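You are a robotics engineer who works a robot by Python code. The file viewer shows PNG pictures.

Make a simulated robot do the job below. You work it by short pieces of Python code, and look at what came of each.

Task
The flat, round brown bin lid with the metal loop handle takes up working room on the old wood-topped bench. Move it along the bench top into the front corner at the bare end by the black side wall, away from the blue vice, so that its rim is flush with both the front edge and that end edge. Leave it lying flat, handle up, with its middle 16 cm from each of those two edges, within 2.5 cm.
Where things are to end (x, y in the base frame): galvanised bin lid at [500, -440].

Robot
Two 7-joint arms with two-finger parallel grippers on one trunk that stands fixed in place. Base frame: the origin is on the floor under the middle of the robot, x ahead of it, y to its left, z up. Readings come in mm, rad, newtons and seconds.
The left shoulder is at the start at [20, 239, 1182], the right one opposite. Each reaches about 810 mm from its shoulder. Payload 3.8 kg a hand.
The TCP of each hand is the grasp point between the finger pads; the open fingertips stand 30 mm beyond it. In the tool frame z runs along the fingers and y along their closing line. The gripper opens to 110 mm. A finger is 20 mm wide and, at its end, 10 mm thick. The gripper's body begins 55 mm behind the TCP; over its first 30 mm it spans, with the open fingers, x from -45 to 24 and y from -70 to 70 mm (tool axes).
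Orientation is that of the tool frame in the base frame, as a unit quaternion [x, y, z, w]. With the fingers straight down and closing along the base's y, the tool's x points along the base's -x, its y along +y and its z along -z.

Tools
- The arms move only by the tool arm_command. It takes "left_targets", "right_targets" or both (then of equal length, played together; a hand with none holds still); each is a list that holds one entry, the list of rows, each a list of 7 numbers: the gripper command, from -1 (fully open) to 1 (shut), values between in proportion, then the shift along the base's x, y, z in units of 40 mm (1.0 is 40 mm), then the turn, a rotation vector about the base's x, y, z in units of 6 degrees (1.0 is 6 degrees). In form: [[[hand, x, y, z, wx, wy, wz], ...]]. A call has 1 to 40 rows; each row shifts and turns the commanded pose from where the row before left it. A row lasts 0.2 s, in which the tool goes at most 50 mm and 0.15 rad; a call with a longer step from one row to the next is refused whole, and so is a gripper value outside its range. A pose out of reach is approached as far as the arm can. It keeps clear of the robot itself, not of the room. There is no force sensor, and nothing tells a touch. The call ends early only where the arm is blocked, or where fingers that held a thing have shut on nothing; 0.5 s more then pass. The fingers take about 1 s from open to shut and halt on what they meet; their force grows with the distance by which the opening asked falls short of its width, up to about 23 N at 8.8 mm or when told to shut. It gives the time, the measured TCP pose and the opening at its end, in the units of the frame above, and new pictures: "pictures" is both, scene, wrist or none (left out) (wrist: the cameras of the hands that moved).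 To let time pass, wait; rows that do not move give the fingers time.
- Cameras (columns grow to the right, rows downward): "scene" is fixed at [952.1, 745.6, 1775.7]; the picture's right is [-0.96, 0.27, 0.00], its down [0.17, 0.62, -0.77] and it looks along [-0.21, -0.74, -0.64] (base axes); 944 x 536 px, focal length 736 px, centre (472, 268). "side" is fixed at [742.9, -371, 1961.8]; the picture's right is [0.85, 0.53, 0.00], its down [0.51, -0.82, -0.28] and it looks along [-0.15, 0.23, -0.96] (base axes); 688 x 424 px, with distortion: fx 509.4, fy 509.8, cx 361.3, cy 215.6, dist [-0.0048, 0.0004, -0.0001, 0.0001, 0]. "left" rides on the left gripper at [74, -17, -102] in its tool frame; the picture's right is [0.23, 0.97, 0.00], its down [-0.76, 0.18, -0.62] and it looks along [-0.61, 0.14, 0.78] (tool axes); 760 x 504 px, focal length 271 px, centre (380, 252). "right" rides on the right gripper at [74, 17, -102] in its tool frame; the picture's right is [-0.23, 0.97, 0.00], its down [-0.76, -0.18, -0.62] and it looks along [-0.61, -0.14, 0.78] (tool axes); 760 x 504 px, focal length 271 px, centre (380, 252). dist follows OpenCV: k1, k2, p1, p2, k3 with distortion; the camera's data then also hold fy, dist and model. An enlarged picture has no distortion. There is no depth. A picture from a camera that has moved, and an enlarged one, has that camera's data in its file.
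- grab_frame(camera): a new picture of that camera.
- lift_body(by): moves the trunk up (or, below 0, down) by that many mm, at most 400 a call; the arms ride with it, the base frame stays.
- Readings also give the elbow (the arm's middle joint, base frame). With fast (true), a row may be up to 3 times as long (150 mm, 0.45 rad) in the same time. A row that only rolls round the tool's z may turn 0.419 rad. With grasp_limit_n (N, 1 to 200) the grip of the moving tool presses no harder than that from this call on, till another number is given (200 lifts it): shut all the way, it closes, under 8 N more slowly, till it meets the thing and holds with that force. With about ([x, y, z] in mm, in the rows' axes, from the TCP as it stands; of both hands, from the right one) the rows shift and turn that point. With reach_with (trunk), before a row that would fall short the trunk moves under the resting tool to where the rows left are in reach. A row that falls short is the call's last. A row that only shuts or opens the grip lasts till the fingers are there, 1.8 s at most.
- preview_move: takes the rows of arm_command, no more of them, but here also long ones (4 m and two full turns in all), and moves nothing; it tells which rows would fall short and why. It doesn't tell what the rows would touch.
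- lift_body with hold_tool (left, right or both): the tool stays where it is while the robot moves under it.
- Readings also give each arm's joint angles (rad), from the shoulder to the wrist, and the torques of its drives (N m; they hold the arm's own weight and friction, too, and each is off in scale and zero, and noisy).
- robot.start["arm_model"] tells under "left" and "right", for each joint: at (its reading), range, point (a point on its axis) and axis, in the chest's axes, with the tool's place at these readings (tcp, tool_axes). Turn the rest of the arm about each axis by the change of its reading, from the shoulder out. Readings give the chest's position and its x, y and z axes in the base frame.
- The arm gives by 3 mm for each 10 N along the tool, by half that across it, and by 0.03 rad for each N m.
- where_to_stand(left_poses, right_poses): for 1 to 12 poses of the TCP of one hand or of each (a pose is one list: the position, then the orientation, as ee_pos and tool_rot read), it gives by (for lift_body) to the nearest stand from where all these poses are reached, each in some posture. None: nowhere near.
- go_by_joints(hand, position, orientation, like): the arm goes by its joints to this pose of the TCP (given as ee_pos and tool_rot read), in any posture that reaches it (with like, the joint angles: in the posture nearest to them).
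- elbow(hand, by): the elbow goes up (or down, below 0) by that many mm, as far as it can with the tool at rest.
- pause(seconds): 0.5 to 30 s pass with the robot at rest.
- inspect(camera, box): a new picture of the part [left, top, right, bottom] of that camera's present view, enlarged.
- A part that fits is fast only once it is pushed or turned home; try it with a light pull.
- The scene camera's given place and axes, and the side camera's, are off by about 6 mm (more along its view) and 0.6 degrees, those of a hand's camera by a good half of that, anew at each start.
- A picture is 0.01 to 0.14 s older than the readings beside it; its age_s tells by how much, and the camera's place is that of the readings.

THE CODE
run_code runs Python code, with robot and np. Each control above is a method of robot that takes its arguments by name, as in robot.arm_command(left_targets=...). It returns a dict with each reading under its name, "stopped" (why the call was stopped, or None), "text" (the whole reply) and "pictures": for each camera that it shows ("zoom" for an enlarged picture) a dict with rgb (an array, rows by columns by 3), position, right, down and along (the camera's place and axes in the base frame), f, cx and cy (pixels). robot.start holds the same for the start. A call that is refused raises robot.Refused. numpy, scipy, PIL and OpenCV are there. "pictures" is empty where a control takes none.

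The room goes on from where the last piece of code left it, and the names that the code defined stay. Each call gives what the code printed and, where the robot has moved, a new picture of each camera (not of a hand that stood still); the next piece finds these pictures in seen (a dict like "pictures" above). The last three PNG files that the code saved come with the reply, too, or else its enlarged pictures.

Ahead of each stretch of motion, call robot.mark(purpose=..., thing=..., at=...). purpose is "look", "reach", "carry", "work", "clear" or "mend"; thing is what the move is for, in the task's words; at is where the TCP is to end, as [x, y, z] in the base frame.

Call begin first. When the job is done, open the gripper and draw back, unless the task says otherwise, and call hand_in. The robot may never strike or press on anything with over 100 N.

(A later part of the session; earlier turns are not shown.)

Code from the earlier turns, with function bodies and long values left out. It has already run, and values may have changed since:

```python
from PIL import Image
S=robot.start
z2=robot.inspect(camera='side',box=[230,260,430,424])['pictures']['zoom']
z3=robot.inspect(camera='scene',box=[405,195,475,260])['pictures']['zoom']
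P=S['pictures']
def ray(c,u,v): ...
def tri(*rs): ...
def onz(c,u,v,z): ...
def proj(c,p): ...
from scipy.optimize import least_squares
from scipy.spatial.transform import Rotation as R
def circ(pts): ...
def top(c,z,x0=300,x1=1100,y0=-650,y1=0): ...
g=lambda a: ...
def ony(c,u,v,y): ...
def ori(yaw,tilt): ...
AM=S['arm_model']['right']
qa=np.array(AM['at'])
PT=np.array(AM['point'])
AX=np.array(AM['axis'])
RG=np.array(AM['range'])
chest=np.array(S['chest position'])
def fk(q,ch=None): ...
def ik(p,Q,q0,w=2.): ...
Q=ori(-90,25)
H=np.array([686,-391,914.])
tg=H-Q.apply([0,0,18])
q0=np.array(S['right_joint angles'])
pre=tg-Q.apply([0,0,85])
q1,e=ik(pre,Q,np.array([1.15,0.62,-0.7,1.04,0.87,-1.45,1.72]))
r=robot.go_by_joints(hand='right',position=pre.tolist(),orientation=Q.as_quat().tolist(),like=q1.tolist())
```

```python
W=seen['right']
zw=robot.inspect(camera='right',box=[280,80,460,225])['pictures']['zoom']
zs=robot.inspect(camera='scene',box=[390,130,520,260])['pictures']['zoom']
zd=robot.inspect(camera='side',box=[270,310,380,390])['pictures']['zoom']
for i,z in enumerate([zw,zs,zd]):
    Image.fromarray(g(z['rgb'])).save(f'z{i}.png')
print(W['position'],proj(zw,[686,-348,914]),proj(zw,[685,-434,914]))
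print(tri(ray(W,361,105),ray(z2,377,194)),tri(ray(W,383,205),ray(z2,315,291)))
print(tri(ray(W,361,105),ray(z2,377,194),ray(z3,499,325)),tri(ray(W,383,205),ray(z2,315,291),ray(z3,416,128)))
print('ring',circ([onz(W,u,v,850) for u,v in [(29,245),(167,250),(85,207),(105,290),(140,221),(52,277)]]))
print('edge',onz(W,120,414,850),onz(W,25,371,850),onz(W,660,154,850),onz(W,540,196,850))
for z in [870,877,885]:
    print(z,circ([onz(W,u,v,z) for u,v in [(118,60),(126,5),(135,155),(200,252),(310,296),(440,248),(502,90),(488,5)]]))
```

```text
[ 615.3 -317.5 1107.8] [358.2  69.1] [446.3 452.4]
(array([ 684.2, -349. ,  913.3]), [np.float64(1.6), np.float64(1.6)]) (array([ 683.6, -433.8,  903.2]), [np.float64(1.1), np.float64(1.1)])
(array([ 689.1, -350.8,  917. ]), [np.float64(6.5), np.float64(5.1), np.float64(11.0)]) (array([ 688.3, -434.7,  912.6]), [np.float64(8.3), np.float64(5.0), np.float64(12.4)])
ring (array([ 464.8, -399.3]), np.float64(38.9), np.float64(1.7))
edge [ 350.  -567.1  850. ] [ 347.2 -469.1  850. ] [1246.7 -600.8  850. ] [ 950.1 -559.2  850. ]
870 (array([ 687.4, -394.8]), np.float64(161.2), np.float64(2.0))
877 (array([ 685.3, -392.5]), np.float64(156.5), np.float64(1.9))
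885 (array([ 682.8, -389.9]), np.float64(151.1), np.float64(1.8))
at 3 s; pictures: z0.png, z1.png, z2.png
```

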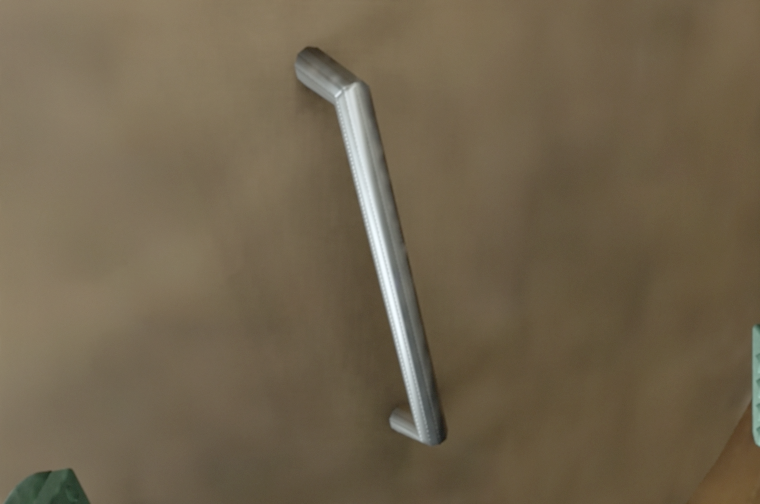

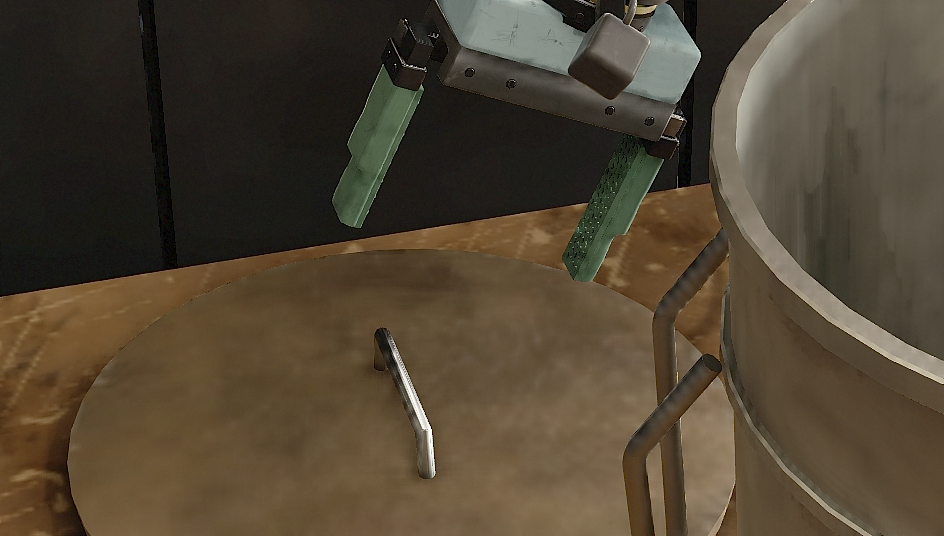

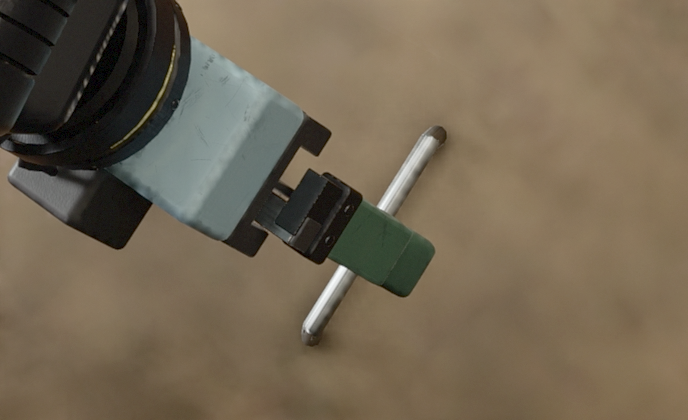

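```python
pc=np.array(r['right_ee_pos']);Qc=R.from_quat(r['right_tool_rot'])
for t in [(10,55,30),(10,65,30),(-10,65,30),(10,-55,30),(10,-65,30),(-10,-55,30),(-10,55,30)]:
    p=pc+Qc.apply(t);print(t,p.round(1),proj(zs,p),proj(zd,p),proj(W,p))
for z in [905,908,911,914]:
    a=onz(zw,353,95,z);b=onz(zw,433,432,z);print(z,a,b,np.linalg.norm(a-b),onz(zd,434,137,z),onz(zd,310,335,z),onz(zs,425,432,z),onz(zs,381,334,z))
for z in [878,882,886,890]:
    print(z,onz(zw,308,63,z),onz(zw,400,419,z),onz(zs,427,473,z),onz(zs,380,366,z))
```

```text
(10, 55, 30) [ 704.8 -380.9 1003.7] [392.9 249.9] [426.  237.7] [479.9 170.7]
(10, 65, 30) [ 713.9 -380.9 1008. ] [373.1 245.1] [447.8 251.9] [500.5 166.3]
(-10, 65, 30) [ 713.9 -400.9 1008. ] [363.1 221.6] [416.4 303.6] [498.9 201.4]
(10, -55, 30) [ 605.2 -381.   957.1] [601.9 300.4] [202.2  91.1] [278.8 214.1]
(10, -65, 30) [ 596.2 -381.   952.9] [620.1 304.8] [183.2  78.6] [262.6 217.6]
(-10, -55, 30) [ 605.2 -401.   957.1] [589.9 277.2] [171.8 138.5] [293.8 242. ]
(-10, 55, 30) [ 704.8 -400.9 1003.8] [382.7 226.4] [394.7 288.9] [480.1 205.1]
905 [ 686.9 -353.5  905. ] [ 686.1 -432.3  905. ] 78.80406080907254 [ 683.5 -348.8  905. ] [ 682.8 -434.9  905. ] [ 694.7 -371.3  905. ] [ 696.2 -454.6  905. ]
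908 [ 685.8 -353.   908. ] [ 685.  -430.6  908. ] 77.60412360177779 [ 683.7 -348.9  908. ] [ 683.  -434.7  908. ] [ 695.6 -367.5  908. ] [ 697.1 -450.5  908. ]
911 [ 684.8 -352.4  911. ] [ 684.  -428.9  911. ] 76.50418289217917 [ 683.8 -348.9  911. ] [ 683.1 -434.6  911. ] [ 696.5 -363.6  911. ] [ 698.  -446.4  911. ]
914 [ 683.7 -351.9  914. ] [ 682.9 -427.2  914. ] 75.30424954808328 [ 684. -349.  914.] [ 683.3 -434.4  914. ] [ 697.4 -359.8  914. ] [ 698.9 -442.2  914. ]
878 [ 687.9 -349.2  878. ] [ 686.9 -439.5  878. ] [ 693.7 -374.2  878. ] [ 695.2 -465.1  878. ]
882 [ 686.6 -348.7  882. ] [ 685.6 -437.4  882. ] [ 694.8 -369.2  882. ] [ 696.3 -459.7  882. ]
886 [ 685.4 -348.1  886. ] [ 684.4 -435.3  886. ] [ 696.  -364.2  886. ] [ 697.5 -454.3  886. ]
890 [ 684.1 -347.6  890. ] [ 683.2 -433.1  890. ] [ 697.2 -359.2  890. ] [ 698.6 -448.9  890. ]
at 3 s; pictures: none, as the robot has not moved
```

```python
A=tri(ray(zw,353,95),ray(zs,425+30,432+22),ray(zd,430+8,143+3));B=tri(ray(zw,433,432),ray(zs,381+30,334+22),ray(zd,312+8,331+3))
print(A,B)
print('feet',tri(ray(zw,308,63),ray(zs,427+30,473+22)),tri(ray(zw,400,419),ray(zs,380+30,366+22)))
H=(A[0]+B[0])/2;tg=H-Q.apply([0,0,17]);print(H,tg)
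for w in [32,8]: print('lowest tip',tg+Q.apply([0,-w/2-10,30]))
d=tg-pc;sl=np.array([500-H[0],-440-H[1],0])
print(robot.preview_move(right_targets=[[[0.4,*(d/40),0,0,0],[1,*(sl/40),0,0,0],[0.4,*(-Q.apply([0,0,120])/40),0,0,0]]])['text'])
```

```text
(array([ 686.2, -351.8,  905.2]), [np.float64(1.7), np.float64(1.2), np.float64(1.1)]) (array([ 686.1, -432.6,  904.9]), [np.float64(0.2), np.float64(0.3), np.float64(0.3)])
feet (array([ 685.9, -348.3,  882.9]), [np.float64(0.5), np.float64(0.5)]) (array([ 686. , -437.9,  881.6]), [np.float64(0.3), np.float64(0.3)])
[ 686.15 -392.2   905.05] [ 678.96548955 -392.2         920.45723238]
lowest tip [ 668.08003494 -392.2         882.27992396]
lowest tip [ 678.95572838 -392.2         887.3513431 ]
every row is in reach
at 3 s; pictures: scene, side
```

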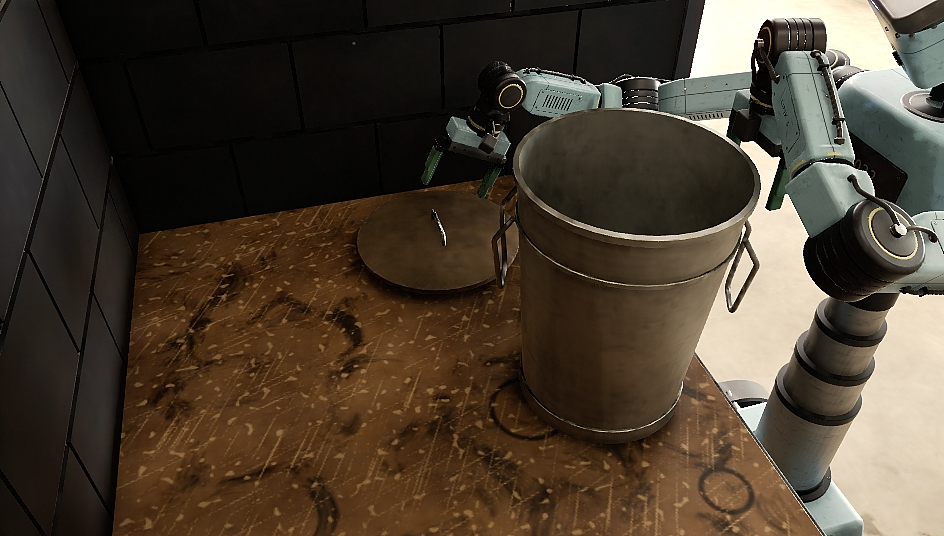

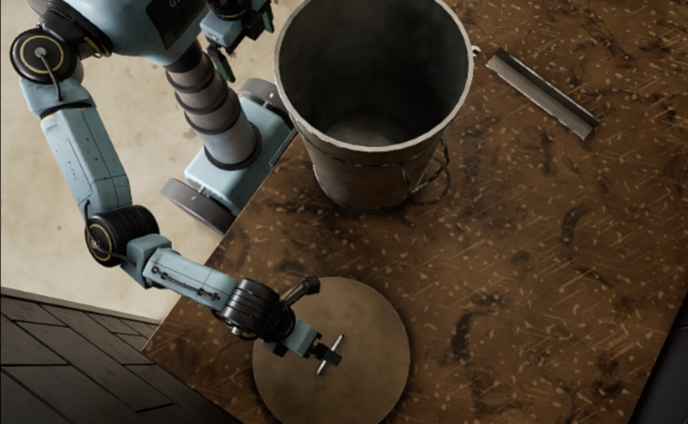

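```python
def prof(n):
    s=np.linspace(0,1,n+1);s=3*s**2-2*s**3;return np.diff(s)
tg=H-Q.apply([0,0,19]);d=tg-pre
robot.mark(purpose='reach',thing='bin lid handle',at=[round(float(v)) for v in tg])
rows=[[0.56,*(d*k/40),0,0,0] for k in prof(7)]
r=robot.arm_command(right_targets=[rows]);print(tg,r['text'])
zw=robot.inspect(camera='right',box=[270,50,490,290])['pictures']['zoom']
zs=robot.inspect(camera='scene',box=[400,180,480,255])['pictures']['zoom']
for i,z in enumerate([zw,zs]):
    Image.fromarray(g(z['rgb'])).save(f'y{i}.png')
```

```text
[ 678.12025303 -392.2         922.26984795] time: 4.8
left_ee_pos: [291.1, -23.7, 1185.5]
left_tool_rot: [0.0, 1.0, 0.0, 0.001]
left_width: 109.9
left_joint angles: [1.728, 0.087, -1.094, 1.833, 1.873, -1.991, 1.848]
left_joint torques: [13.03, 0.51, 5.99, -1.67, -0.04, -0.03, 0.04]
left_elbow: [336.6, 242.0, 1245.5]
right_ee_pos: [678.9, -391.9, 921.5]
right_tool_rot: [0.69, 0.69, 0.153, 0.154]
right_width: 24.0
right_joint angles: [1.148, 0.469, -0.646, 0.686, 0.782, -1.241, 1.56]
right_joint torques: [18.08, 3.14, 3.64, 4.29, -0.06, 0.18, 0.05]
right_elbow: [296.9, -369.4, 1080.6]
right joints allow a turn about the tool's z of: [1.571, -4.538]
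trunk travel left (down, up): [-279.0, 291.0]
chest position: [-0.3, -0.4, 1182.1]
chest axes: [[1.0, 0.0, 0.0004], [0.0, 1.0, -0.0005], [-0.0004, 0.0005, 1.0]]
at 5 s; pictures: scene, right, side, y0.png, y1.png
```

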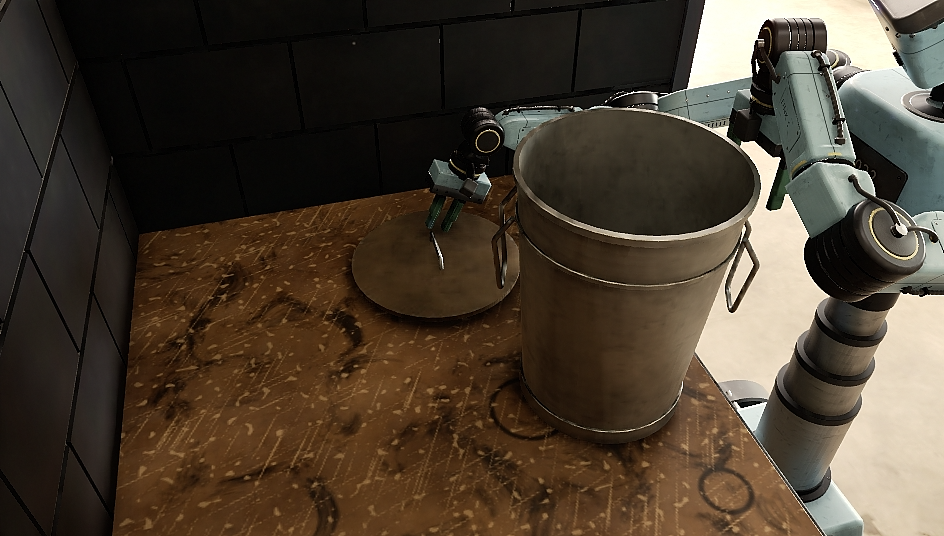

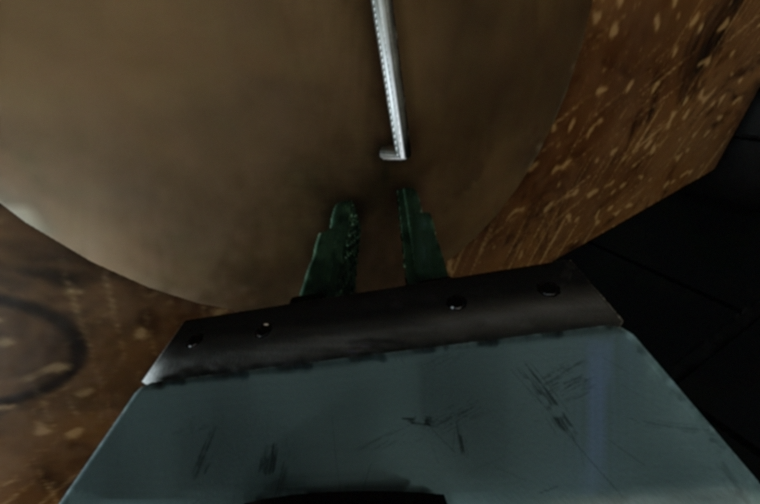

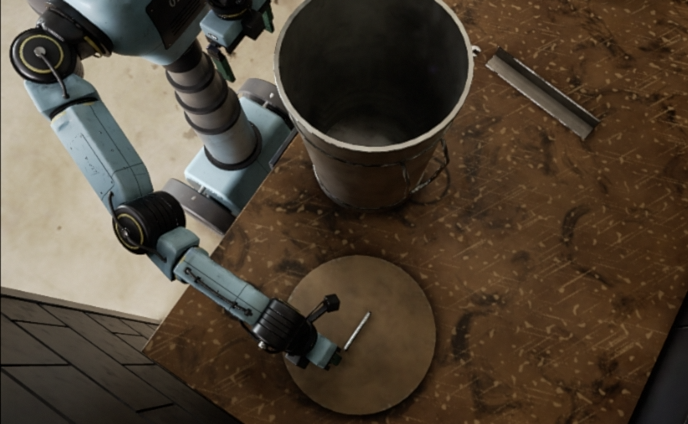

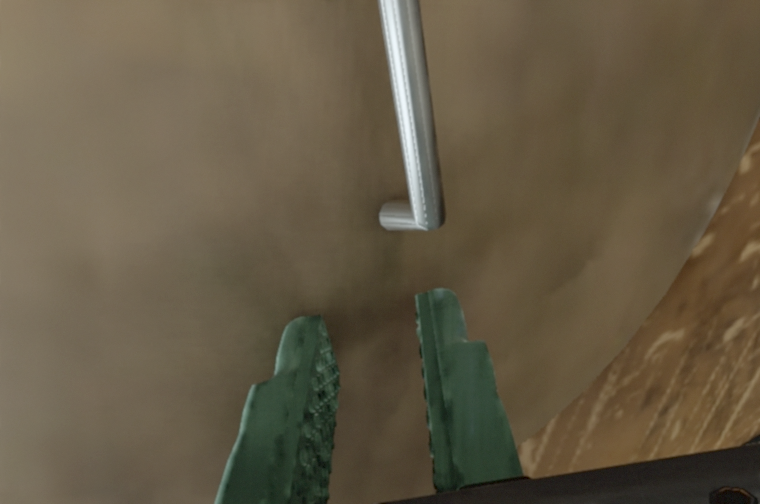

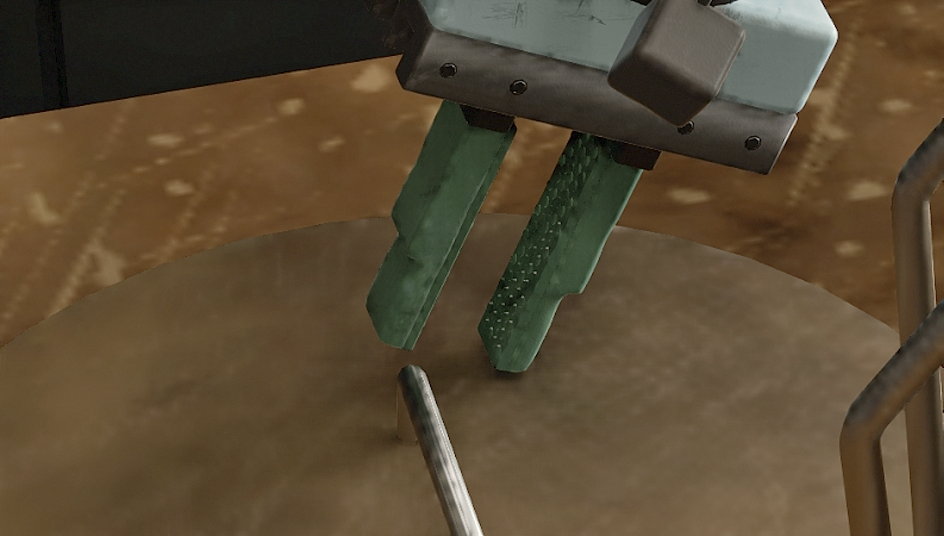

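```python
W=robot.grab_frame(camera='right')['pictures']['right']
zd=robot.inspect(camera='side',box=[260,245,460,424])['pictures']['zoom']
zs=robot.inspect(camera='scene',box=[395,205,485,280])['pictures']['zoom']
for i,z in enumerate([W,zs,zd]):
    Image.fromarray(g(z['rgb'])).save(f'z{i}.png')
pc=np.array(r['right_ee_pos']);Qc=R.from_quat(r['right_tool_rot'])
for t in [(10,12,30),(10,22,30),(-10,22,30),(10,-12,30),(10,-22,30),(-10,-12,30)]:
    p=pc+Qc.apply(t);print(t,p.round(1),proj(zs,p),proj(zd,p),proj(W,p))
print(zs['f'],zd['f'])
```

```text
(10, 12, 30) [ 702.5 -381.9  899.4] [461.5 210.7] [300.1 259.9] [397.5 187.7]
(10, 22, 30) [ 711.5 -381.9  903.6] [428.9 203.9] [308.9 265.6] [416.4 183.7]
(-10, 22, 30) [ 711.5 -401.9  903.7] [412.1 161.7] [296.3 286.4] [421.5 216. ]
(10, -12, 30) [ 680.8 -381.9  889.2] [538.8 227.1] [279.4 246.3] [353.6 197.2]
(10, -22, 30) [ 671.7 -381.9  885. ] [570.7 233.8] [270.9 240.8] [335.9 201. ]
(-10, -12, 30) [ 680.7 -401.9  889.3] [521.1 185.2] [266.9 266.6] [363.4 227.5]
5262.3 1195.6
at 5 s; pictures: z0.png, z1.png, z2.png
```

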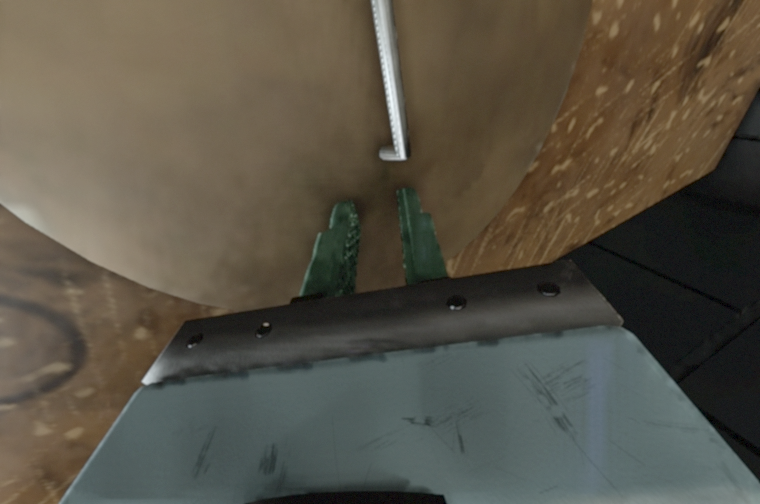

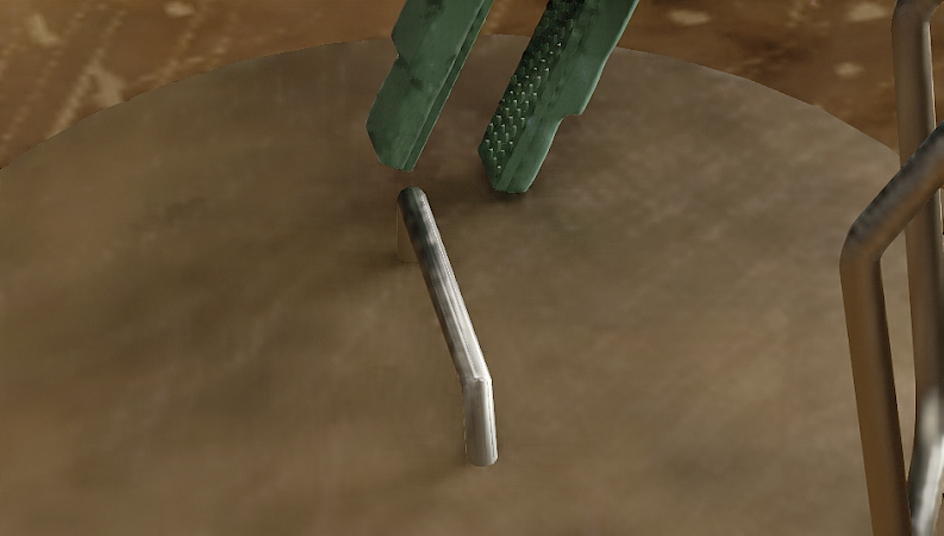

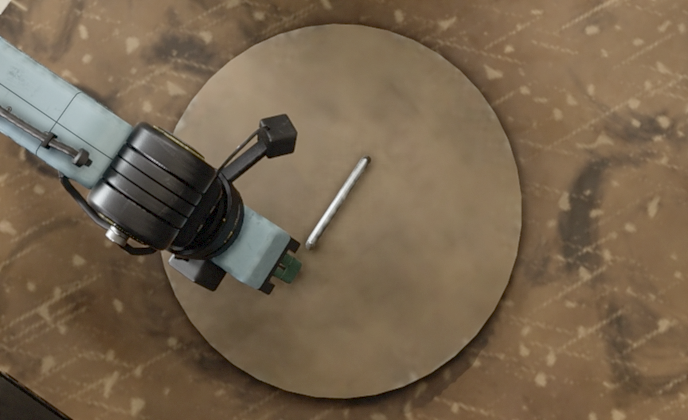

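```python
ox,oy=30*5262.3/3035.9,22*5262.3/3035.9
print(tri(ray(W,401,154),ray(zs,412+ox,196+oy),ray(zd,312+3.5,244+1.3)))
print(tri(ray(zs,477+ox,382+oy),ray(zd,364+3.5,161+1.3)))
print(onz(W,401,154,905),onz(W,381,1,905),onz(zs,412+ox,196+oy,905),onz(zs,477+ox,382+oy,905),onz(zd,315.5,245.3,905),onz(zd,367.5,162.3,905))
print(circ([onz(zd,u,v,872) for u,v in [(340,23),(522,205),(338,397),(162,260),(178,125),(240,53),(460,70),(470,338),(215,345)]]))
```

```text
(array([ 706.4, -364.5,  904.3]), [np.float64(0.8), np.float64(0.8), np.float64(1.1)])
(array([ 708.7, -281.8,  905.8]), [np.float64(0.0), np.float64(0.0)])
[ 705.4 -363.7  905. ] [ 708.4 -309.8  905. ] [ 705.9 -364.5  905. ] [ 708.5 -282.7  905. ] [ 707.5 -364.8  905. ] [ 708.7 -281.7  905. ]
(array([ 704.3, -321.8]), np.float64(162.1), np.float64(1.3))
at 5 s; pictures: none, as the robot has not moved
```

```python
H=np.array([707.4,-323.2,905]);Qn=R.from_euler('z',-2,degrees=True)*Q
tg2=H-Qn.apply([0,0,21]);up=-Q.apply([0,0,1])
n=9;s=np.r_[0,np.cumsum(prof(n))][:,None]
c0,c1,c2,c3=tg,tg+np.array([8,0,48]),tg2+up*48,tg2
path=(1-s)**3*c0+3*(1-s)**2*s*c1+3*(1-s)*s**2*c2+s**3*c3
for p in path: print(p.round(),'upper tip',(p+Q.apply([10,12,30])).round(),'lower tip',(p+Q.apply([10,-12,30])).round())
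rows=[[0.56,*(dd/40),0,0,-2/6*k] for dd,k in zip(np.diff(path,axis=0),prof(n))]
pv=robot.preview_move(right_targets=[rows])['text'];print(pv)
if pv.startswith('every row'):
    robot.mark(purpose='mend',thing='bin lid handle',at=[round(float(v)) for v in tg2])
    r=robot.arm_command(right_targets=[rows]);print(tg2,r['text'])
    zs=robot.inspect(camera='scene',box=[395,205,485,280])['pictures']['zoom']
    Image.fromarray(g(zs['rgb'])).save('y1.png')
```

```text
[ 678. -392.  922.] upper tip [ 702. -382.  900.] lower tip [ 680. -382.  890.]
[ 679. -392.  927.] upper tip [ 702. -382.  905.] lower tip [ 681. -382.  895.]
[ 680. -389.  938.] upper tip [ 704. -379.  916.] lower tip [ 682. -379.  906.]
[ 682. -381.  950.] upper tip [ 705. -371.  927.] lower tip [ 684. -371.  917.]
[ 683. -366.  957.] upper tip [ 707. -356.  934.] lower tip [ 685. -356.  924.]
[ 685. -349.  956.] upper tip [ 708. -339.  934.] lower tip [ 686. -339.  924.]
[ 688. -334.  949.] upper tip [ 711. -324.  927.] lower tip [ 689. -324.  917.]
[ 692. -326.  939.] upper tip [ 716. -316.  916.] lower tip [ 694. -316.  906.]
[ 697. -323.  928.] upper tip [ 720. -313.  906.] lower tip [ 698. -313.  896.]
[ 699. -323.  924.] upper tip [ 722. -313.  902.] lower tip [ 700. -313.  892.]
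every row is in reach
[ 698.5304229  -322.89026754  924.03246353] time: 7.1
left_ee_pos: [291.5, -24.2, 1185.4]
left_tool_rot: [0.0, 1.0, 0.0, 0.001]
left_width: 109.9
left_joint angles: [1.726, 0.087, -1.096, 1.834, 1.871, -1.99, 1.85]
left_joint torques: [12.61, 0.84, 5.93, -1.42, -0.03, -0.01, 0.03]
left_elbow: [337.4, 241.3, 1248.2]
right_ee_pos: [698.7, -323.9, 923.7]
right_tool_rot: [0.703, 0.678, 0.15, 0.157]
right_width: 24.0
right_joint angles: [1.213, 0.326, -0.719, 0.59, 0.726, -1.213, 1.695]
right_joint torques: [18.09, 2.53, 3.4, 4.32, -0.03, 0.19, 0.1]
right_elbow: [321.7, -324.1, 1095.3]
right joints allow a turn about the tool's z of: [1.396, -4.712]
trunk travel left (down, up): [-279.0, 291.0]
chest position: [-0.5, -0.5, 1182.2]
chest axes: [[1.0, 0.0, 0.0001], [0.0, 1.0, 0.0], [-0.0001, 0.0, 1.0]]
at 7 s; pictures: scene, right, side, y1.png
```

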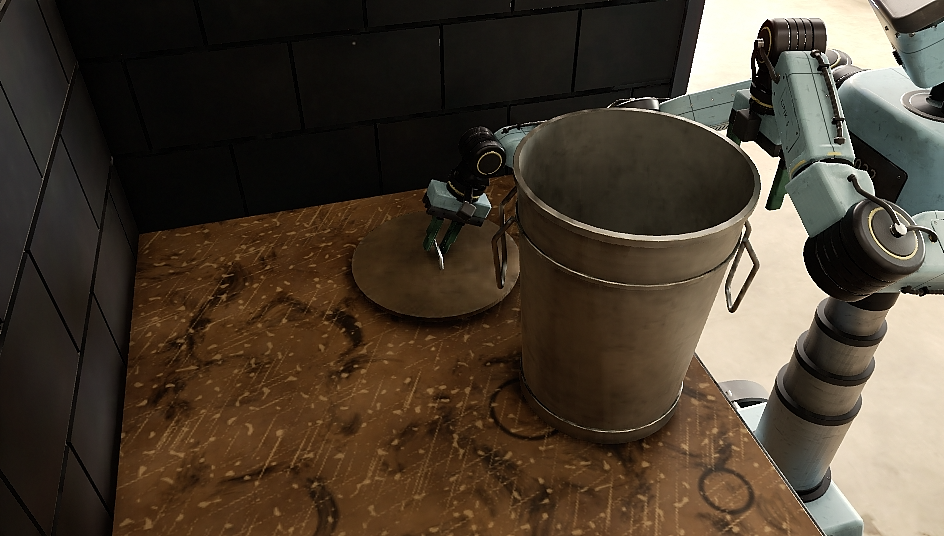

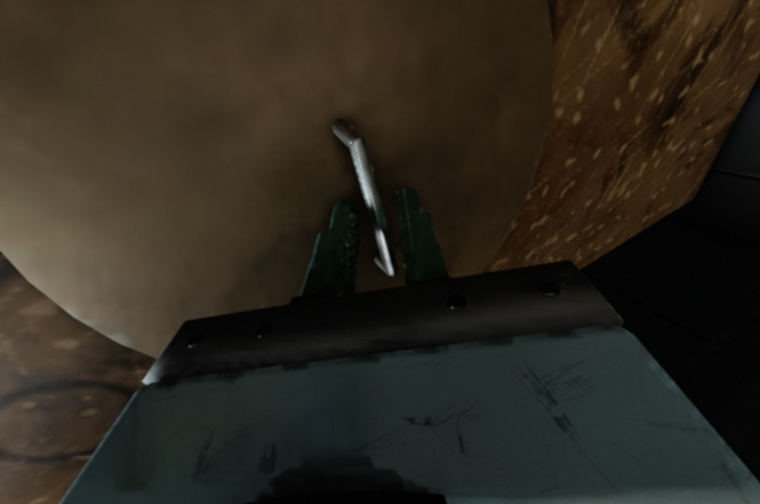

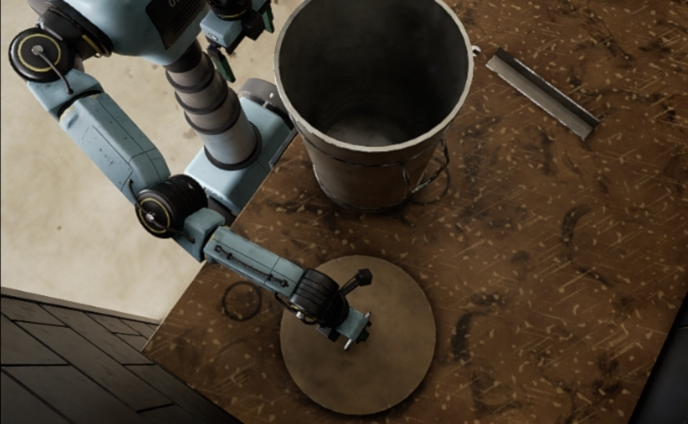

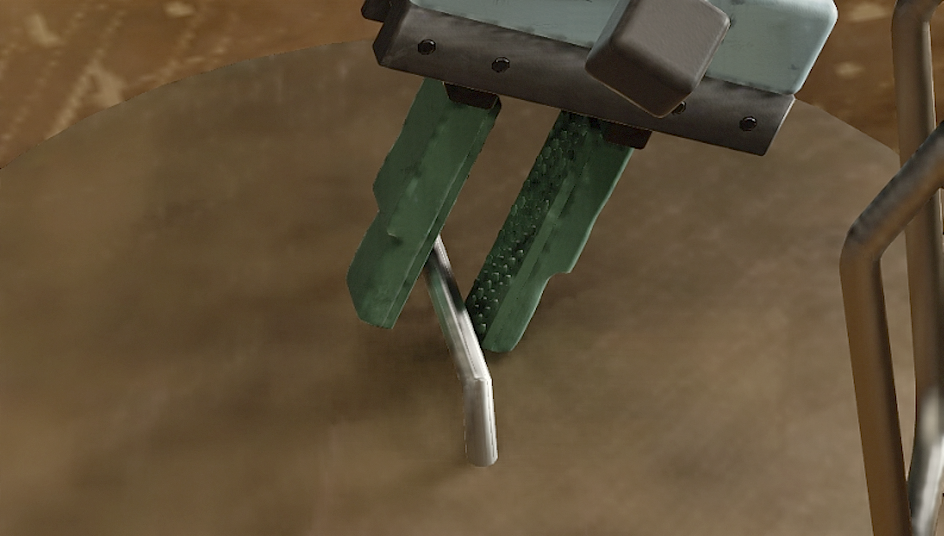

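```python
dz=Qn.apply([0,0,2.5]);tg3=tg2+dz
robot.mark(purpose='reach',thing='bin lid handle',at=[round(float(v)) for v in tg3])
r=robot.arm_command(right_targets=[[[1,*(dz/80),0,0,0],[1,*(dz/80),0,0,0],[1,0,0,0,0,0,0]]]);print(tg3,r['text'])
zs=robot.inspect(camera='scene',box=[395,205,485,280])['pictures']['zoom']
Image.fromarray(g(zs['rgb'])).save('y1.png')
```

```text
[ 699.58632494 -322.92714045  921.76669406] time: 7.7
left_ee_pos: [290.0, -25.1, 1185.5]
left_tool_rot: [0.0, 1.0, 0.0, 0.001]
left_width: 109.9
left_joint angles: [1.726, 0.087, -1.096, 1.834, 1.871, -1.99, 1.85]
left_joint torques: [12.46, 0.68, 5.94, -1.36, -0.04, 0.01, 0.02]
left_elbow: [337.4, 241.3, 1248.2]
right_ee_pos: [699.2, -324.2, 923.9]
right_tool_rot: [0.702, 0.678, 0.15, 0.157]
right_width: 7.6
right_joint angles: [1.215, 0.323, -0.717, 0.581, 0.724, -1.208, 1.691]
right_joint torques: [16.77, 1.06, 3.21, 4.26, 0.35, 0.1, 0.1]
right_elbow: [320.1, -321.4, 1092.8]
right joints allow a turn about the tool's z of: [1.396, -4.712]
trunk travel left (down, up): [-279.0, 291.0]
chest position: [-1.0, -0.5, 1182.3]
chest axes: [[1.0, 0.0, 0.0005], [0.0, 1.0, 0.0], [-0.0005, 0.0, 1.0]]
at 8 s; pictures: scene, right, side, y1.png
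```

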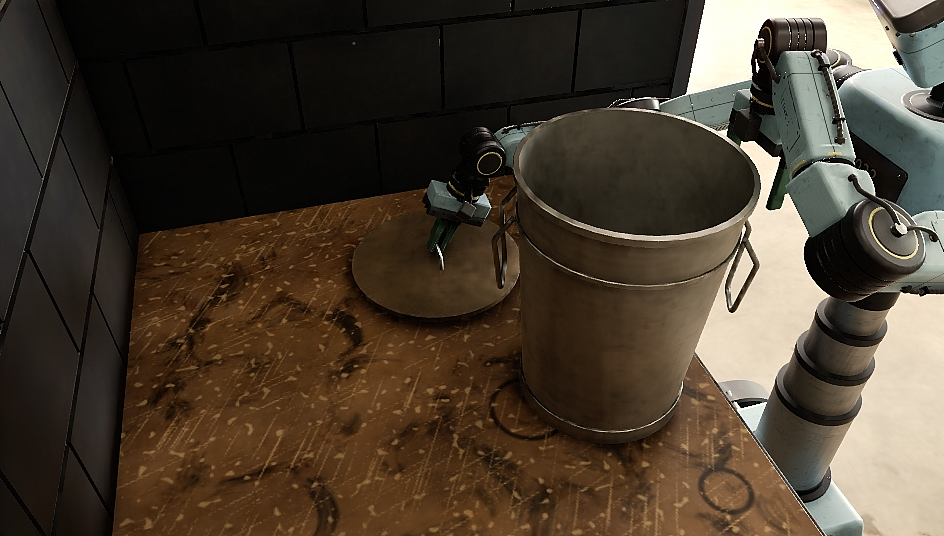

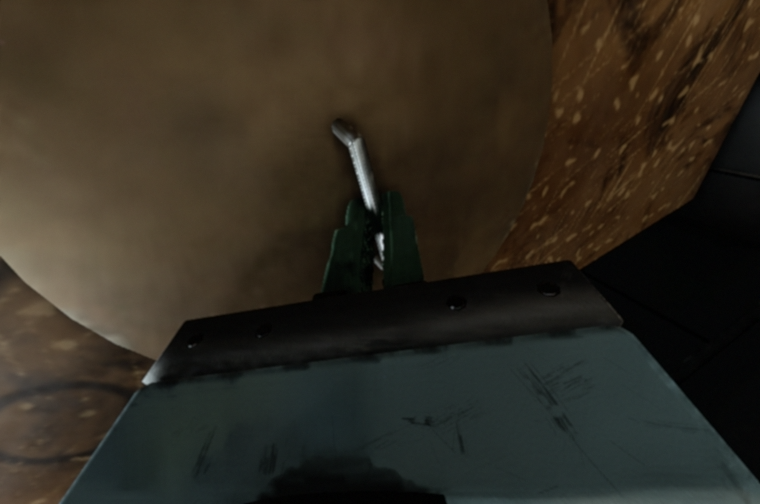

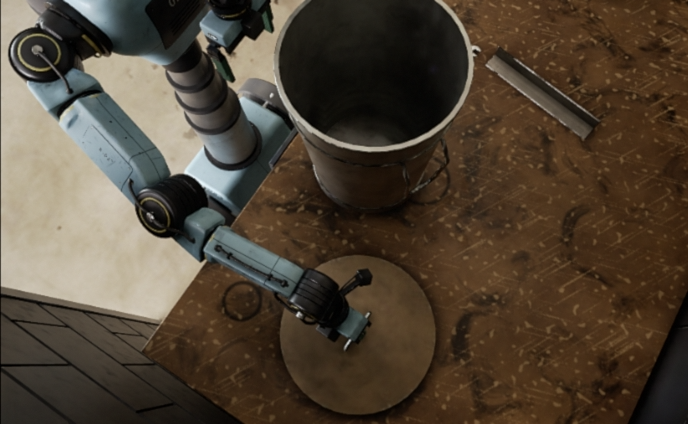

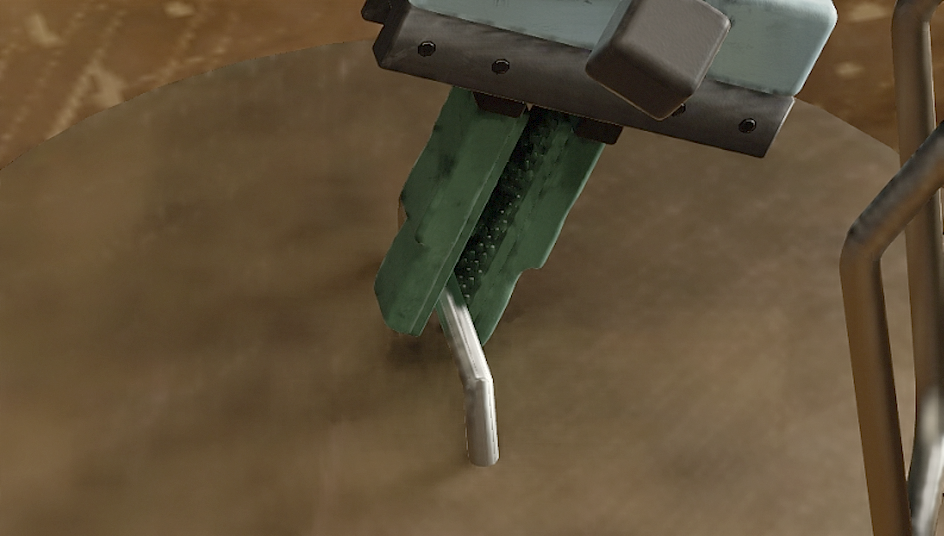

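```python
sl=np.array([500.5-H[0],-439.5-H[1],0]);n=14
zz=np.zeros(n);zz[:2]=1.5
rows=[[1,sl[0]*k/40,sl[1]*k/40,z/40,0,0,0] for k,z in zip(prof(n),zz)]
te=tg3+sl+[0,0,3]
pv=robot.preview_move(right_targets=[rows])['text'];print(pv)
if pv.startswith('every row'):
    robot.mark(purpose='carry',thing='bin lid',at=[round(float(v)) for v in te])
    r=robot.arm_command(right_targets=[rows]);print(te,r['stopped'],r['text'])
    zd=robot.inspect(camera='side',box=[120,220,380,424])['pictures']['zoom']
    Image.fromarray(g(zd['rgb'])).save('y1.png')
```

```text
every row is in reach
[ 492.68632494 -439.22714045  924.76669406] None time: 10.8
left_ee_pos: [292.0, -24.7, 1185.2]
left_tool_rot: [0.0, 1.0, 0.0, 0.001]
left_width: 109.9
left_joint angles: [1.726, 0.087, -1.096, 1.834, 1.871, -1.99, 1.85]
left_joint torques: [12.73, 0.75, 6.1, -1.4, -0.07, -0.03, 0.03]
left_elbow: [338.8, 241.7, 1246.7]
right_ee_pos: [493.2, -438.9, 924.4]
right_tool_rot: [0.703, 0.678, 0.151, 0.156]
right_width: 7.6
right_joint angles: [0.532, 1.07, -0.457, 1.73, 0.993, -1.354, 1.97]
right_joint torques: [11.82, 10.62, 8.28, 2.3, -0.15, 0.38, -0.01]
right_elbow: [129.2, -513.4, 1054.4]
right joints allow a turn about the tool's z of: [2.967, -5.061]
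trunk travel left (down, up): [-279.0, 291.0]
chest position: [-0.1, -0.7, 1182.1]
chest axes: [[1.0, 0.0, -0.0002], [0.0, 1.0, 0.0002], [0.0002, -0.0002, 1.0]]
at 11 s; pictures: scene, right, side, y1.png
```

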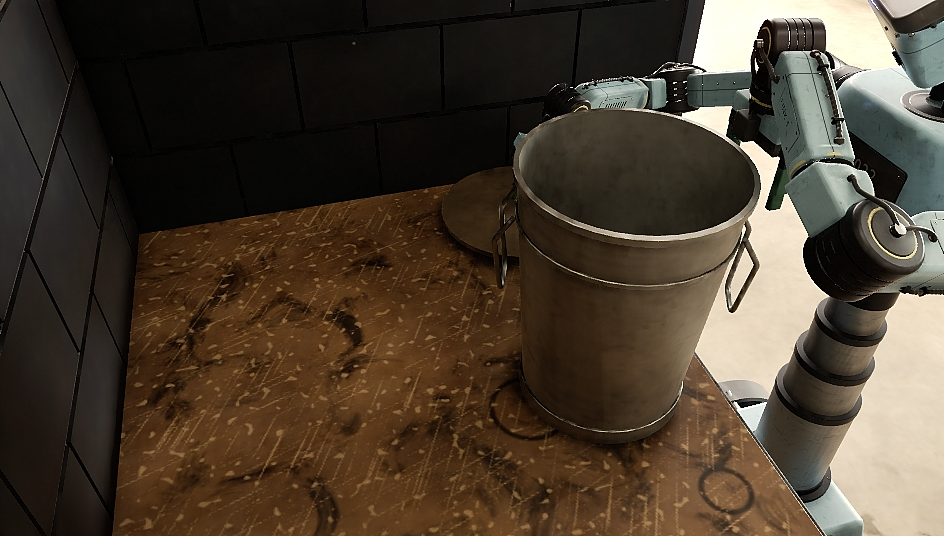

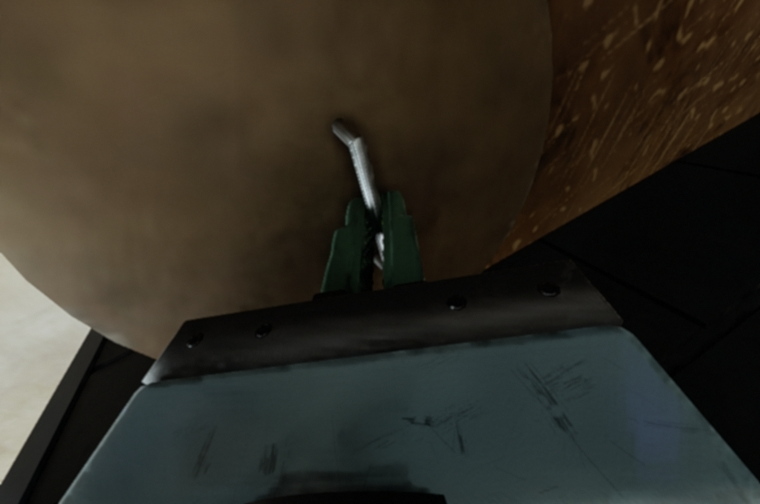

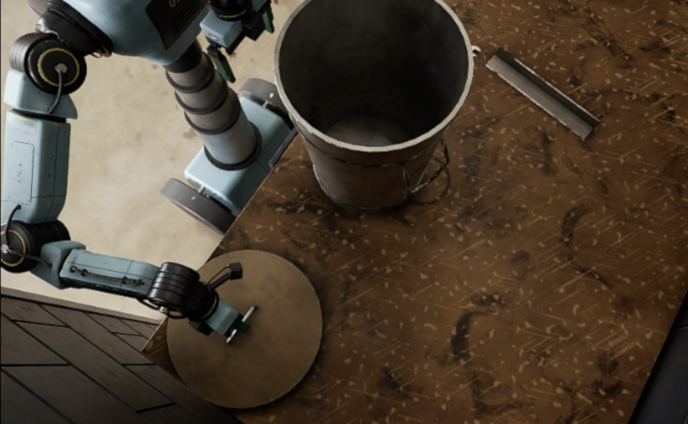

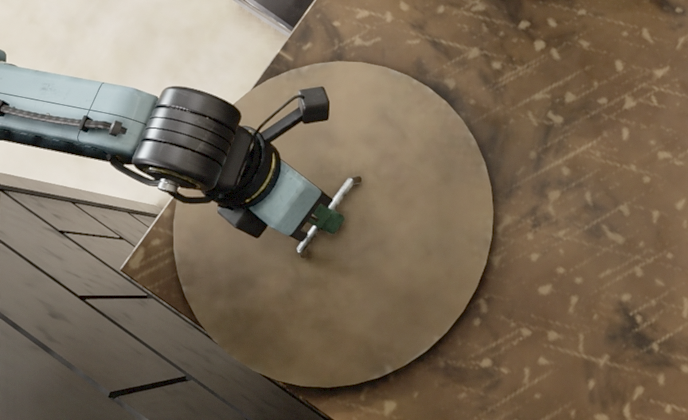

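```python
c,rad,err=circ([onz(zd,u,v,872) for u,v in [(340,61),(493,215),(330,387),(174,245),(255,88),(440,97),(450,330),(205,330),(270,377)]])
print(c,rad,err)
print('front',onz(zd,121,269,850),onz(zd,258,80,850),onz(zd,312,3,850),'end',onz(zd,190,319,850),onz(zd,328,418,850))
```

```text
[ 497.3 -437.8] 162.3 1.0
front [ 336.8 -596.4  850. ] [ 338.4 -363.7  850. ] [ 337.4 -263.1  850. ] end [ 426.9 -598.   850. ] [ 600.  -600.5  850. ]
at 11 s; pictures: none, as the robot has not moved
```

```python
d=np.array([-65,15,150.]);n=7
gs=[0.56,0.56,0.3,-1,-1,-1,-1]
rows=[[0.56,0,0,0,0,0,0]]+[[gg,*(d*k/40),0,0,0] for gg,k in zip(gs,prof(n))]
pv=robot.preview_move(right_targets=[rows])['text'];print(pv)
if pv.startswith('every row'):
    robot.mark(purpose='clear',thing='bin lid',at=[round(float(v)) for v in te+d])
    r=robot.arm_command(right_targets=[rows]);print(r['stopped'],r['text'])
    zd=robot.inspect(camera='side',box=[120,220,380,424])['pictures']['zoom']
    Image.fromarray(g(zd['rgb'])).save('y1.png')
```

```text
every row is in reach
None time: 13.0
left_ee_pos: [291.6, -24.5, 1185.2]
left_tool_rot: [0.0, 1.0, 0.0, 0.001]
left_width: 109.9
left_joint angles: [1.728, 0.087, -1.094, 1.833, 1.873, -1.991, 1.848]
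left_joint torques: [12.59, 0.76, 6.0, -1.64, -0.04, -0.03, 0.02]
left_elbow: [338.8, 241.7, 1246.7]
right_ee_pos: [426.7, -423.0, 1074.2]
right_tool_rot: [0.703, 0.677, 0.151, 0.158]
right_width: 110.1
right_joint angles: [0.681, 1.279, -0.314, 2.025, 1.272, -1.648, 2.128]
right_joint torques: [8.83, 9.39, 6.82, 0.11, -0.22, 0.12, 0.03]
right_elbow: [105.3, -544.8, 1124.8]
right joints allow a turn about the tool's z of: [1.047, -5.061]
trunk travel left (down, up): [-279.0, 291.0]
chest position: [-0.3, 0.1, 1182.9]
chest axes: [[1.0, 0.0, 0.0], [0.0, 1.0, 0.0], [0.0, 0.0, 1.0]]
at 13 s; pictures: scene, right, side, y1.png
```

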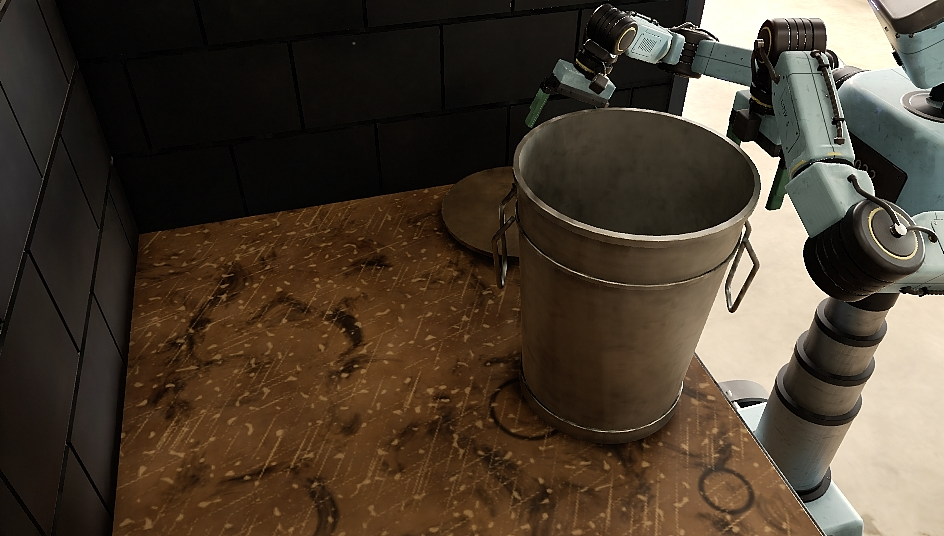

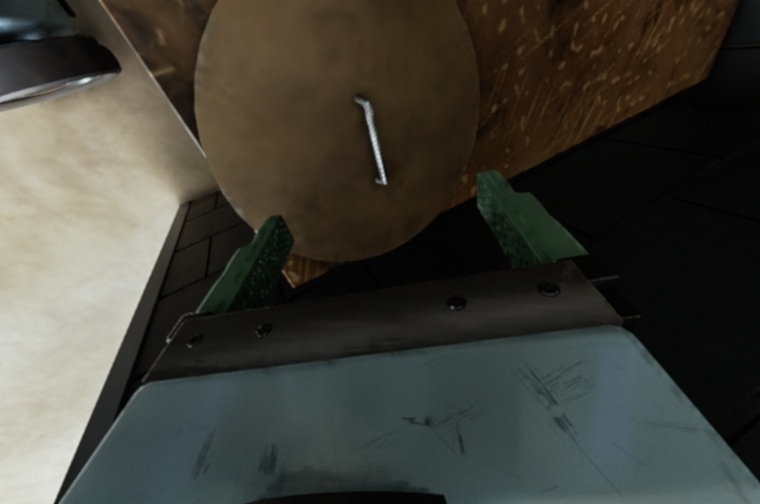

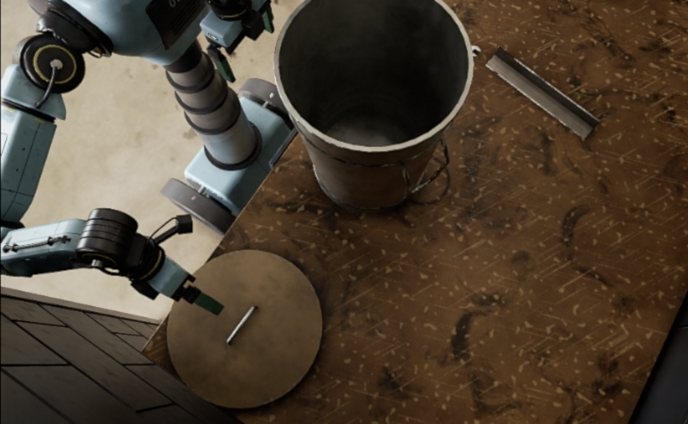

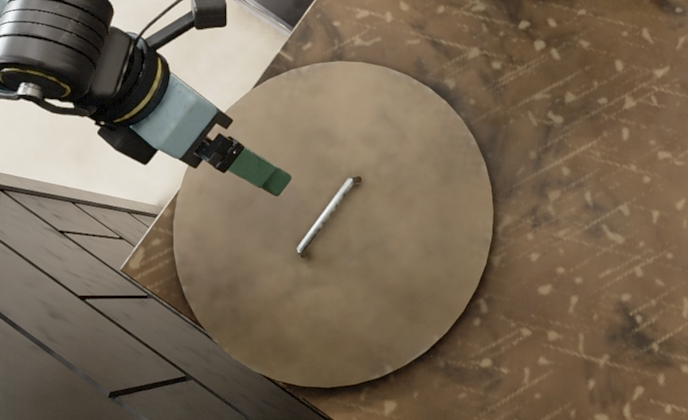

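Request:
hand_in()

```text
Handed in.
```

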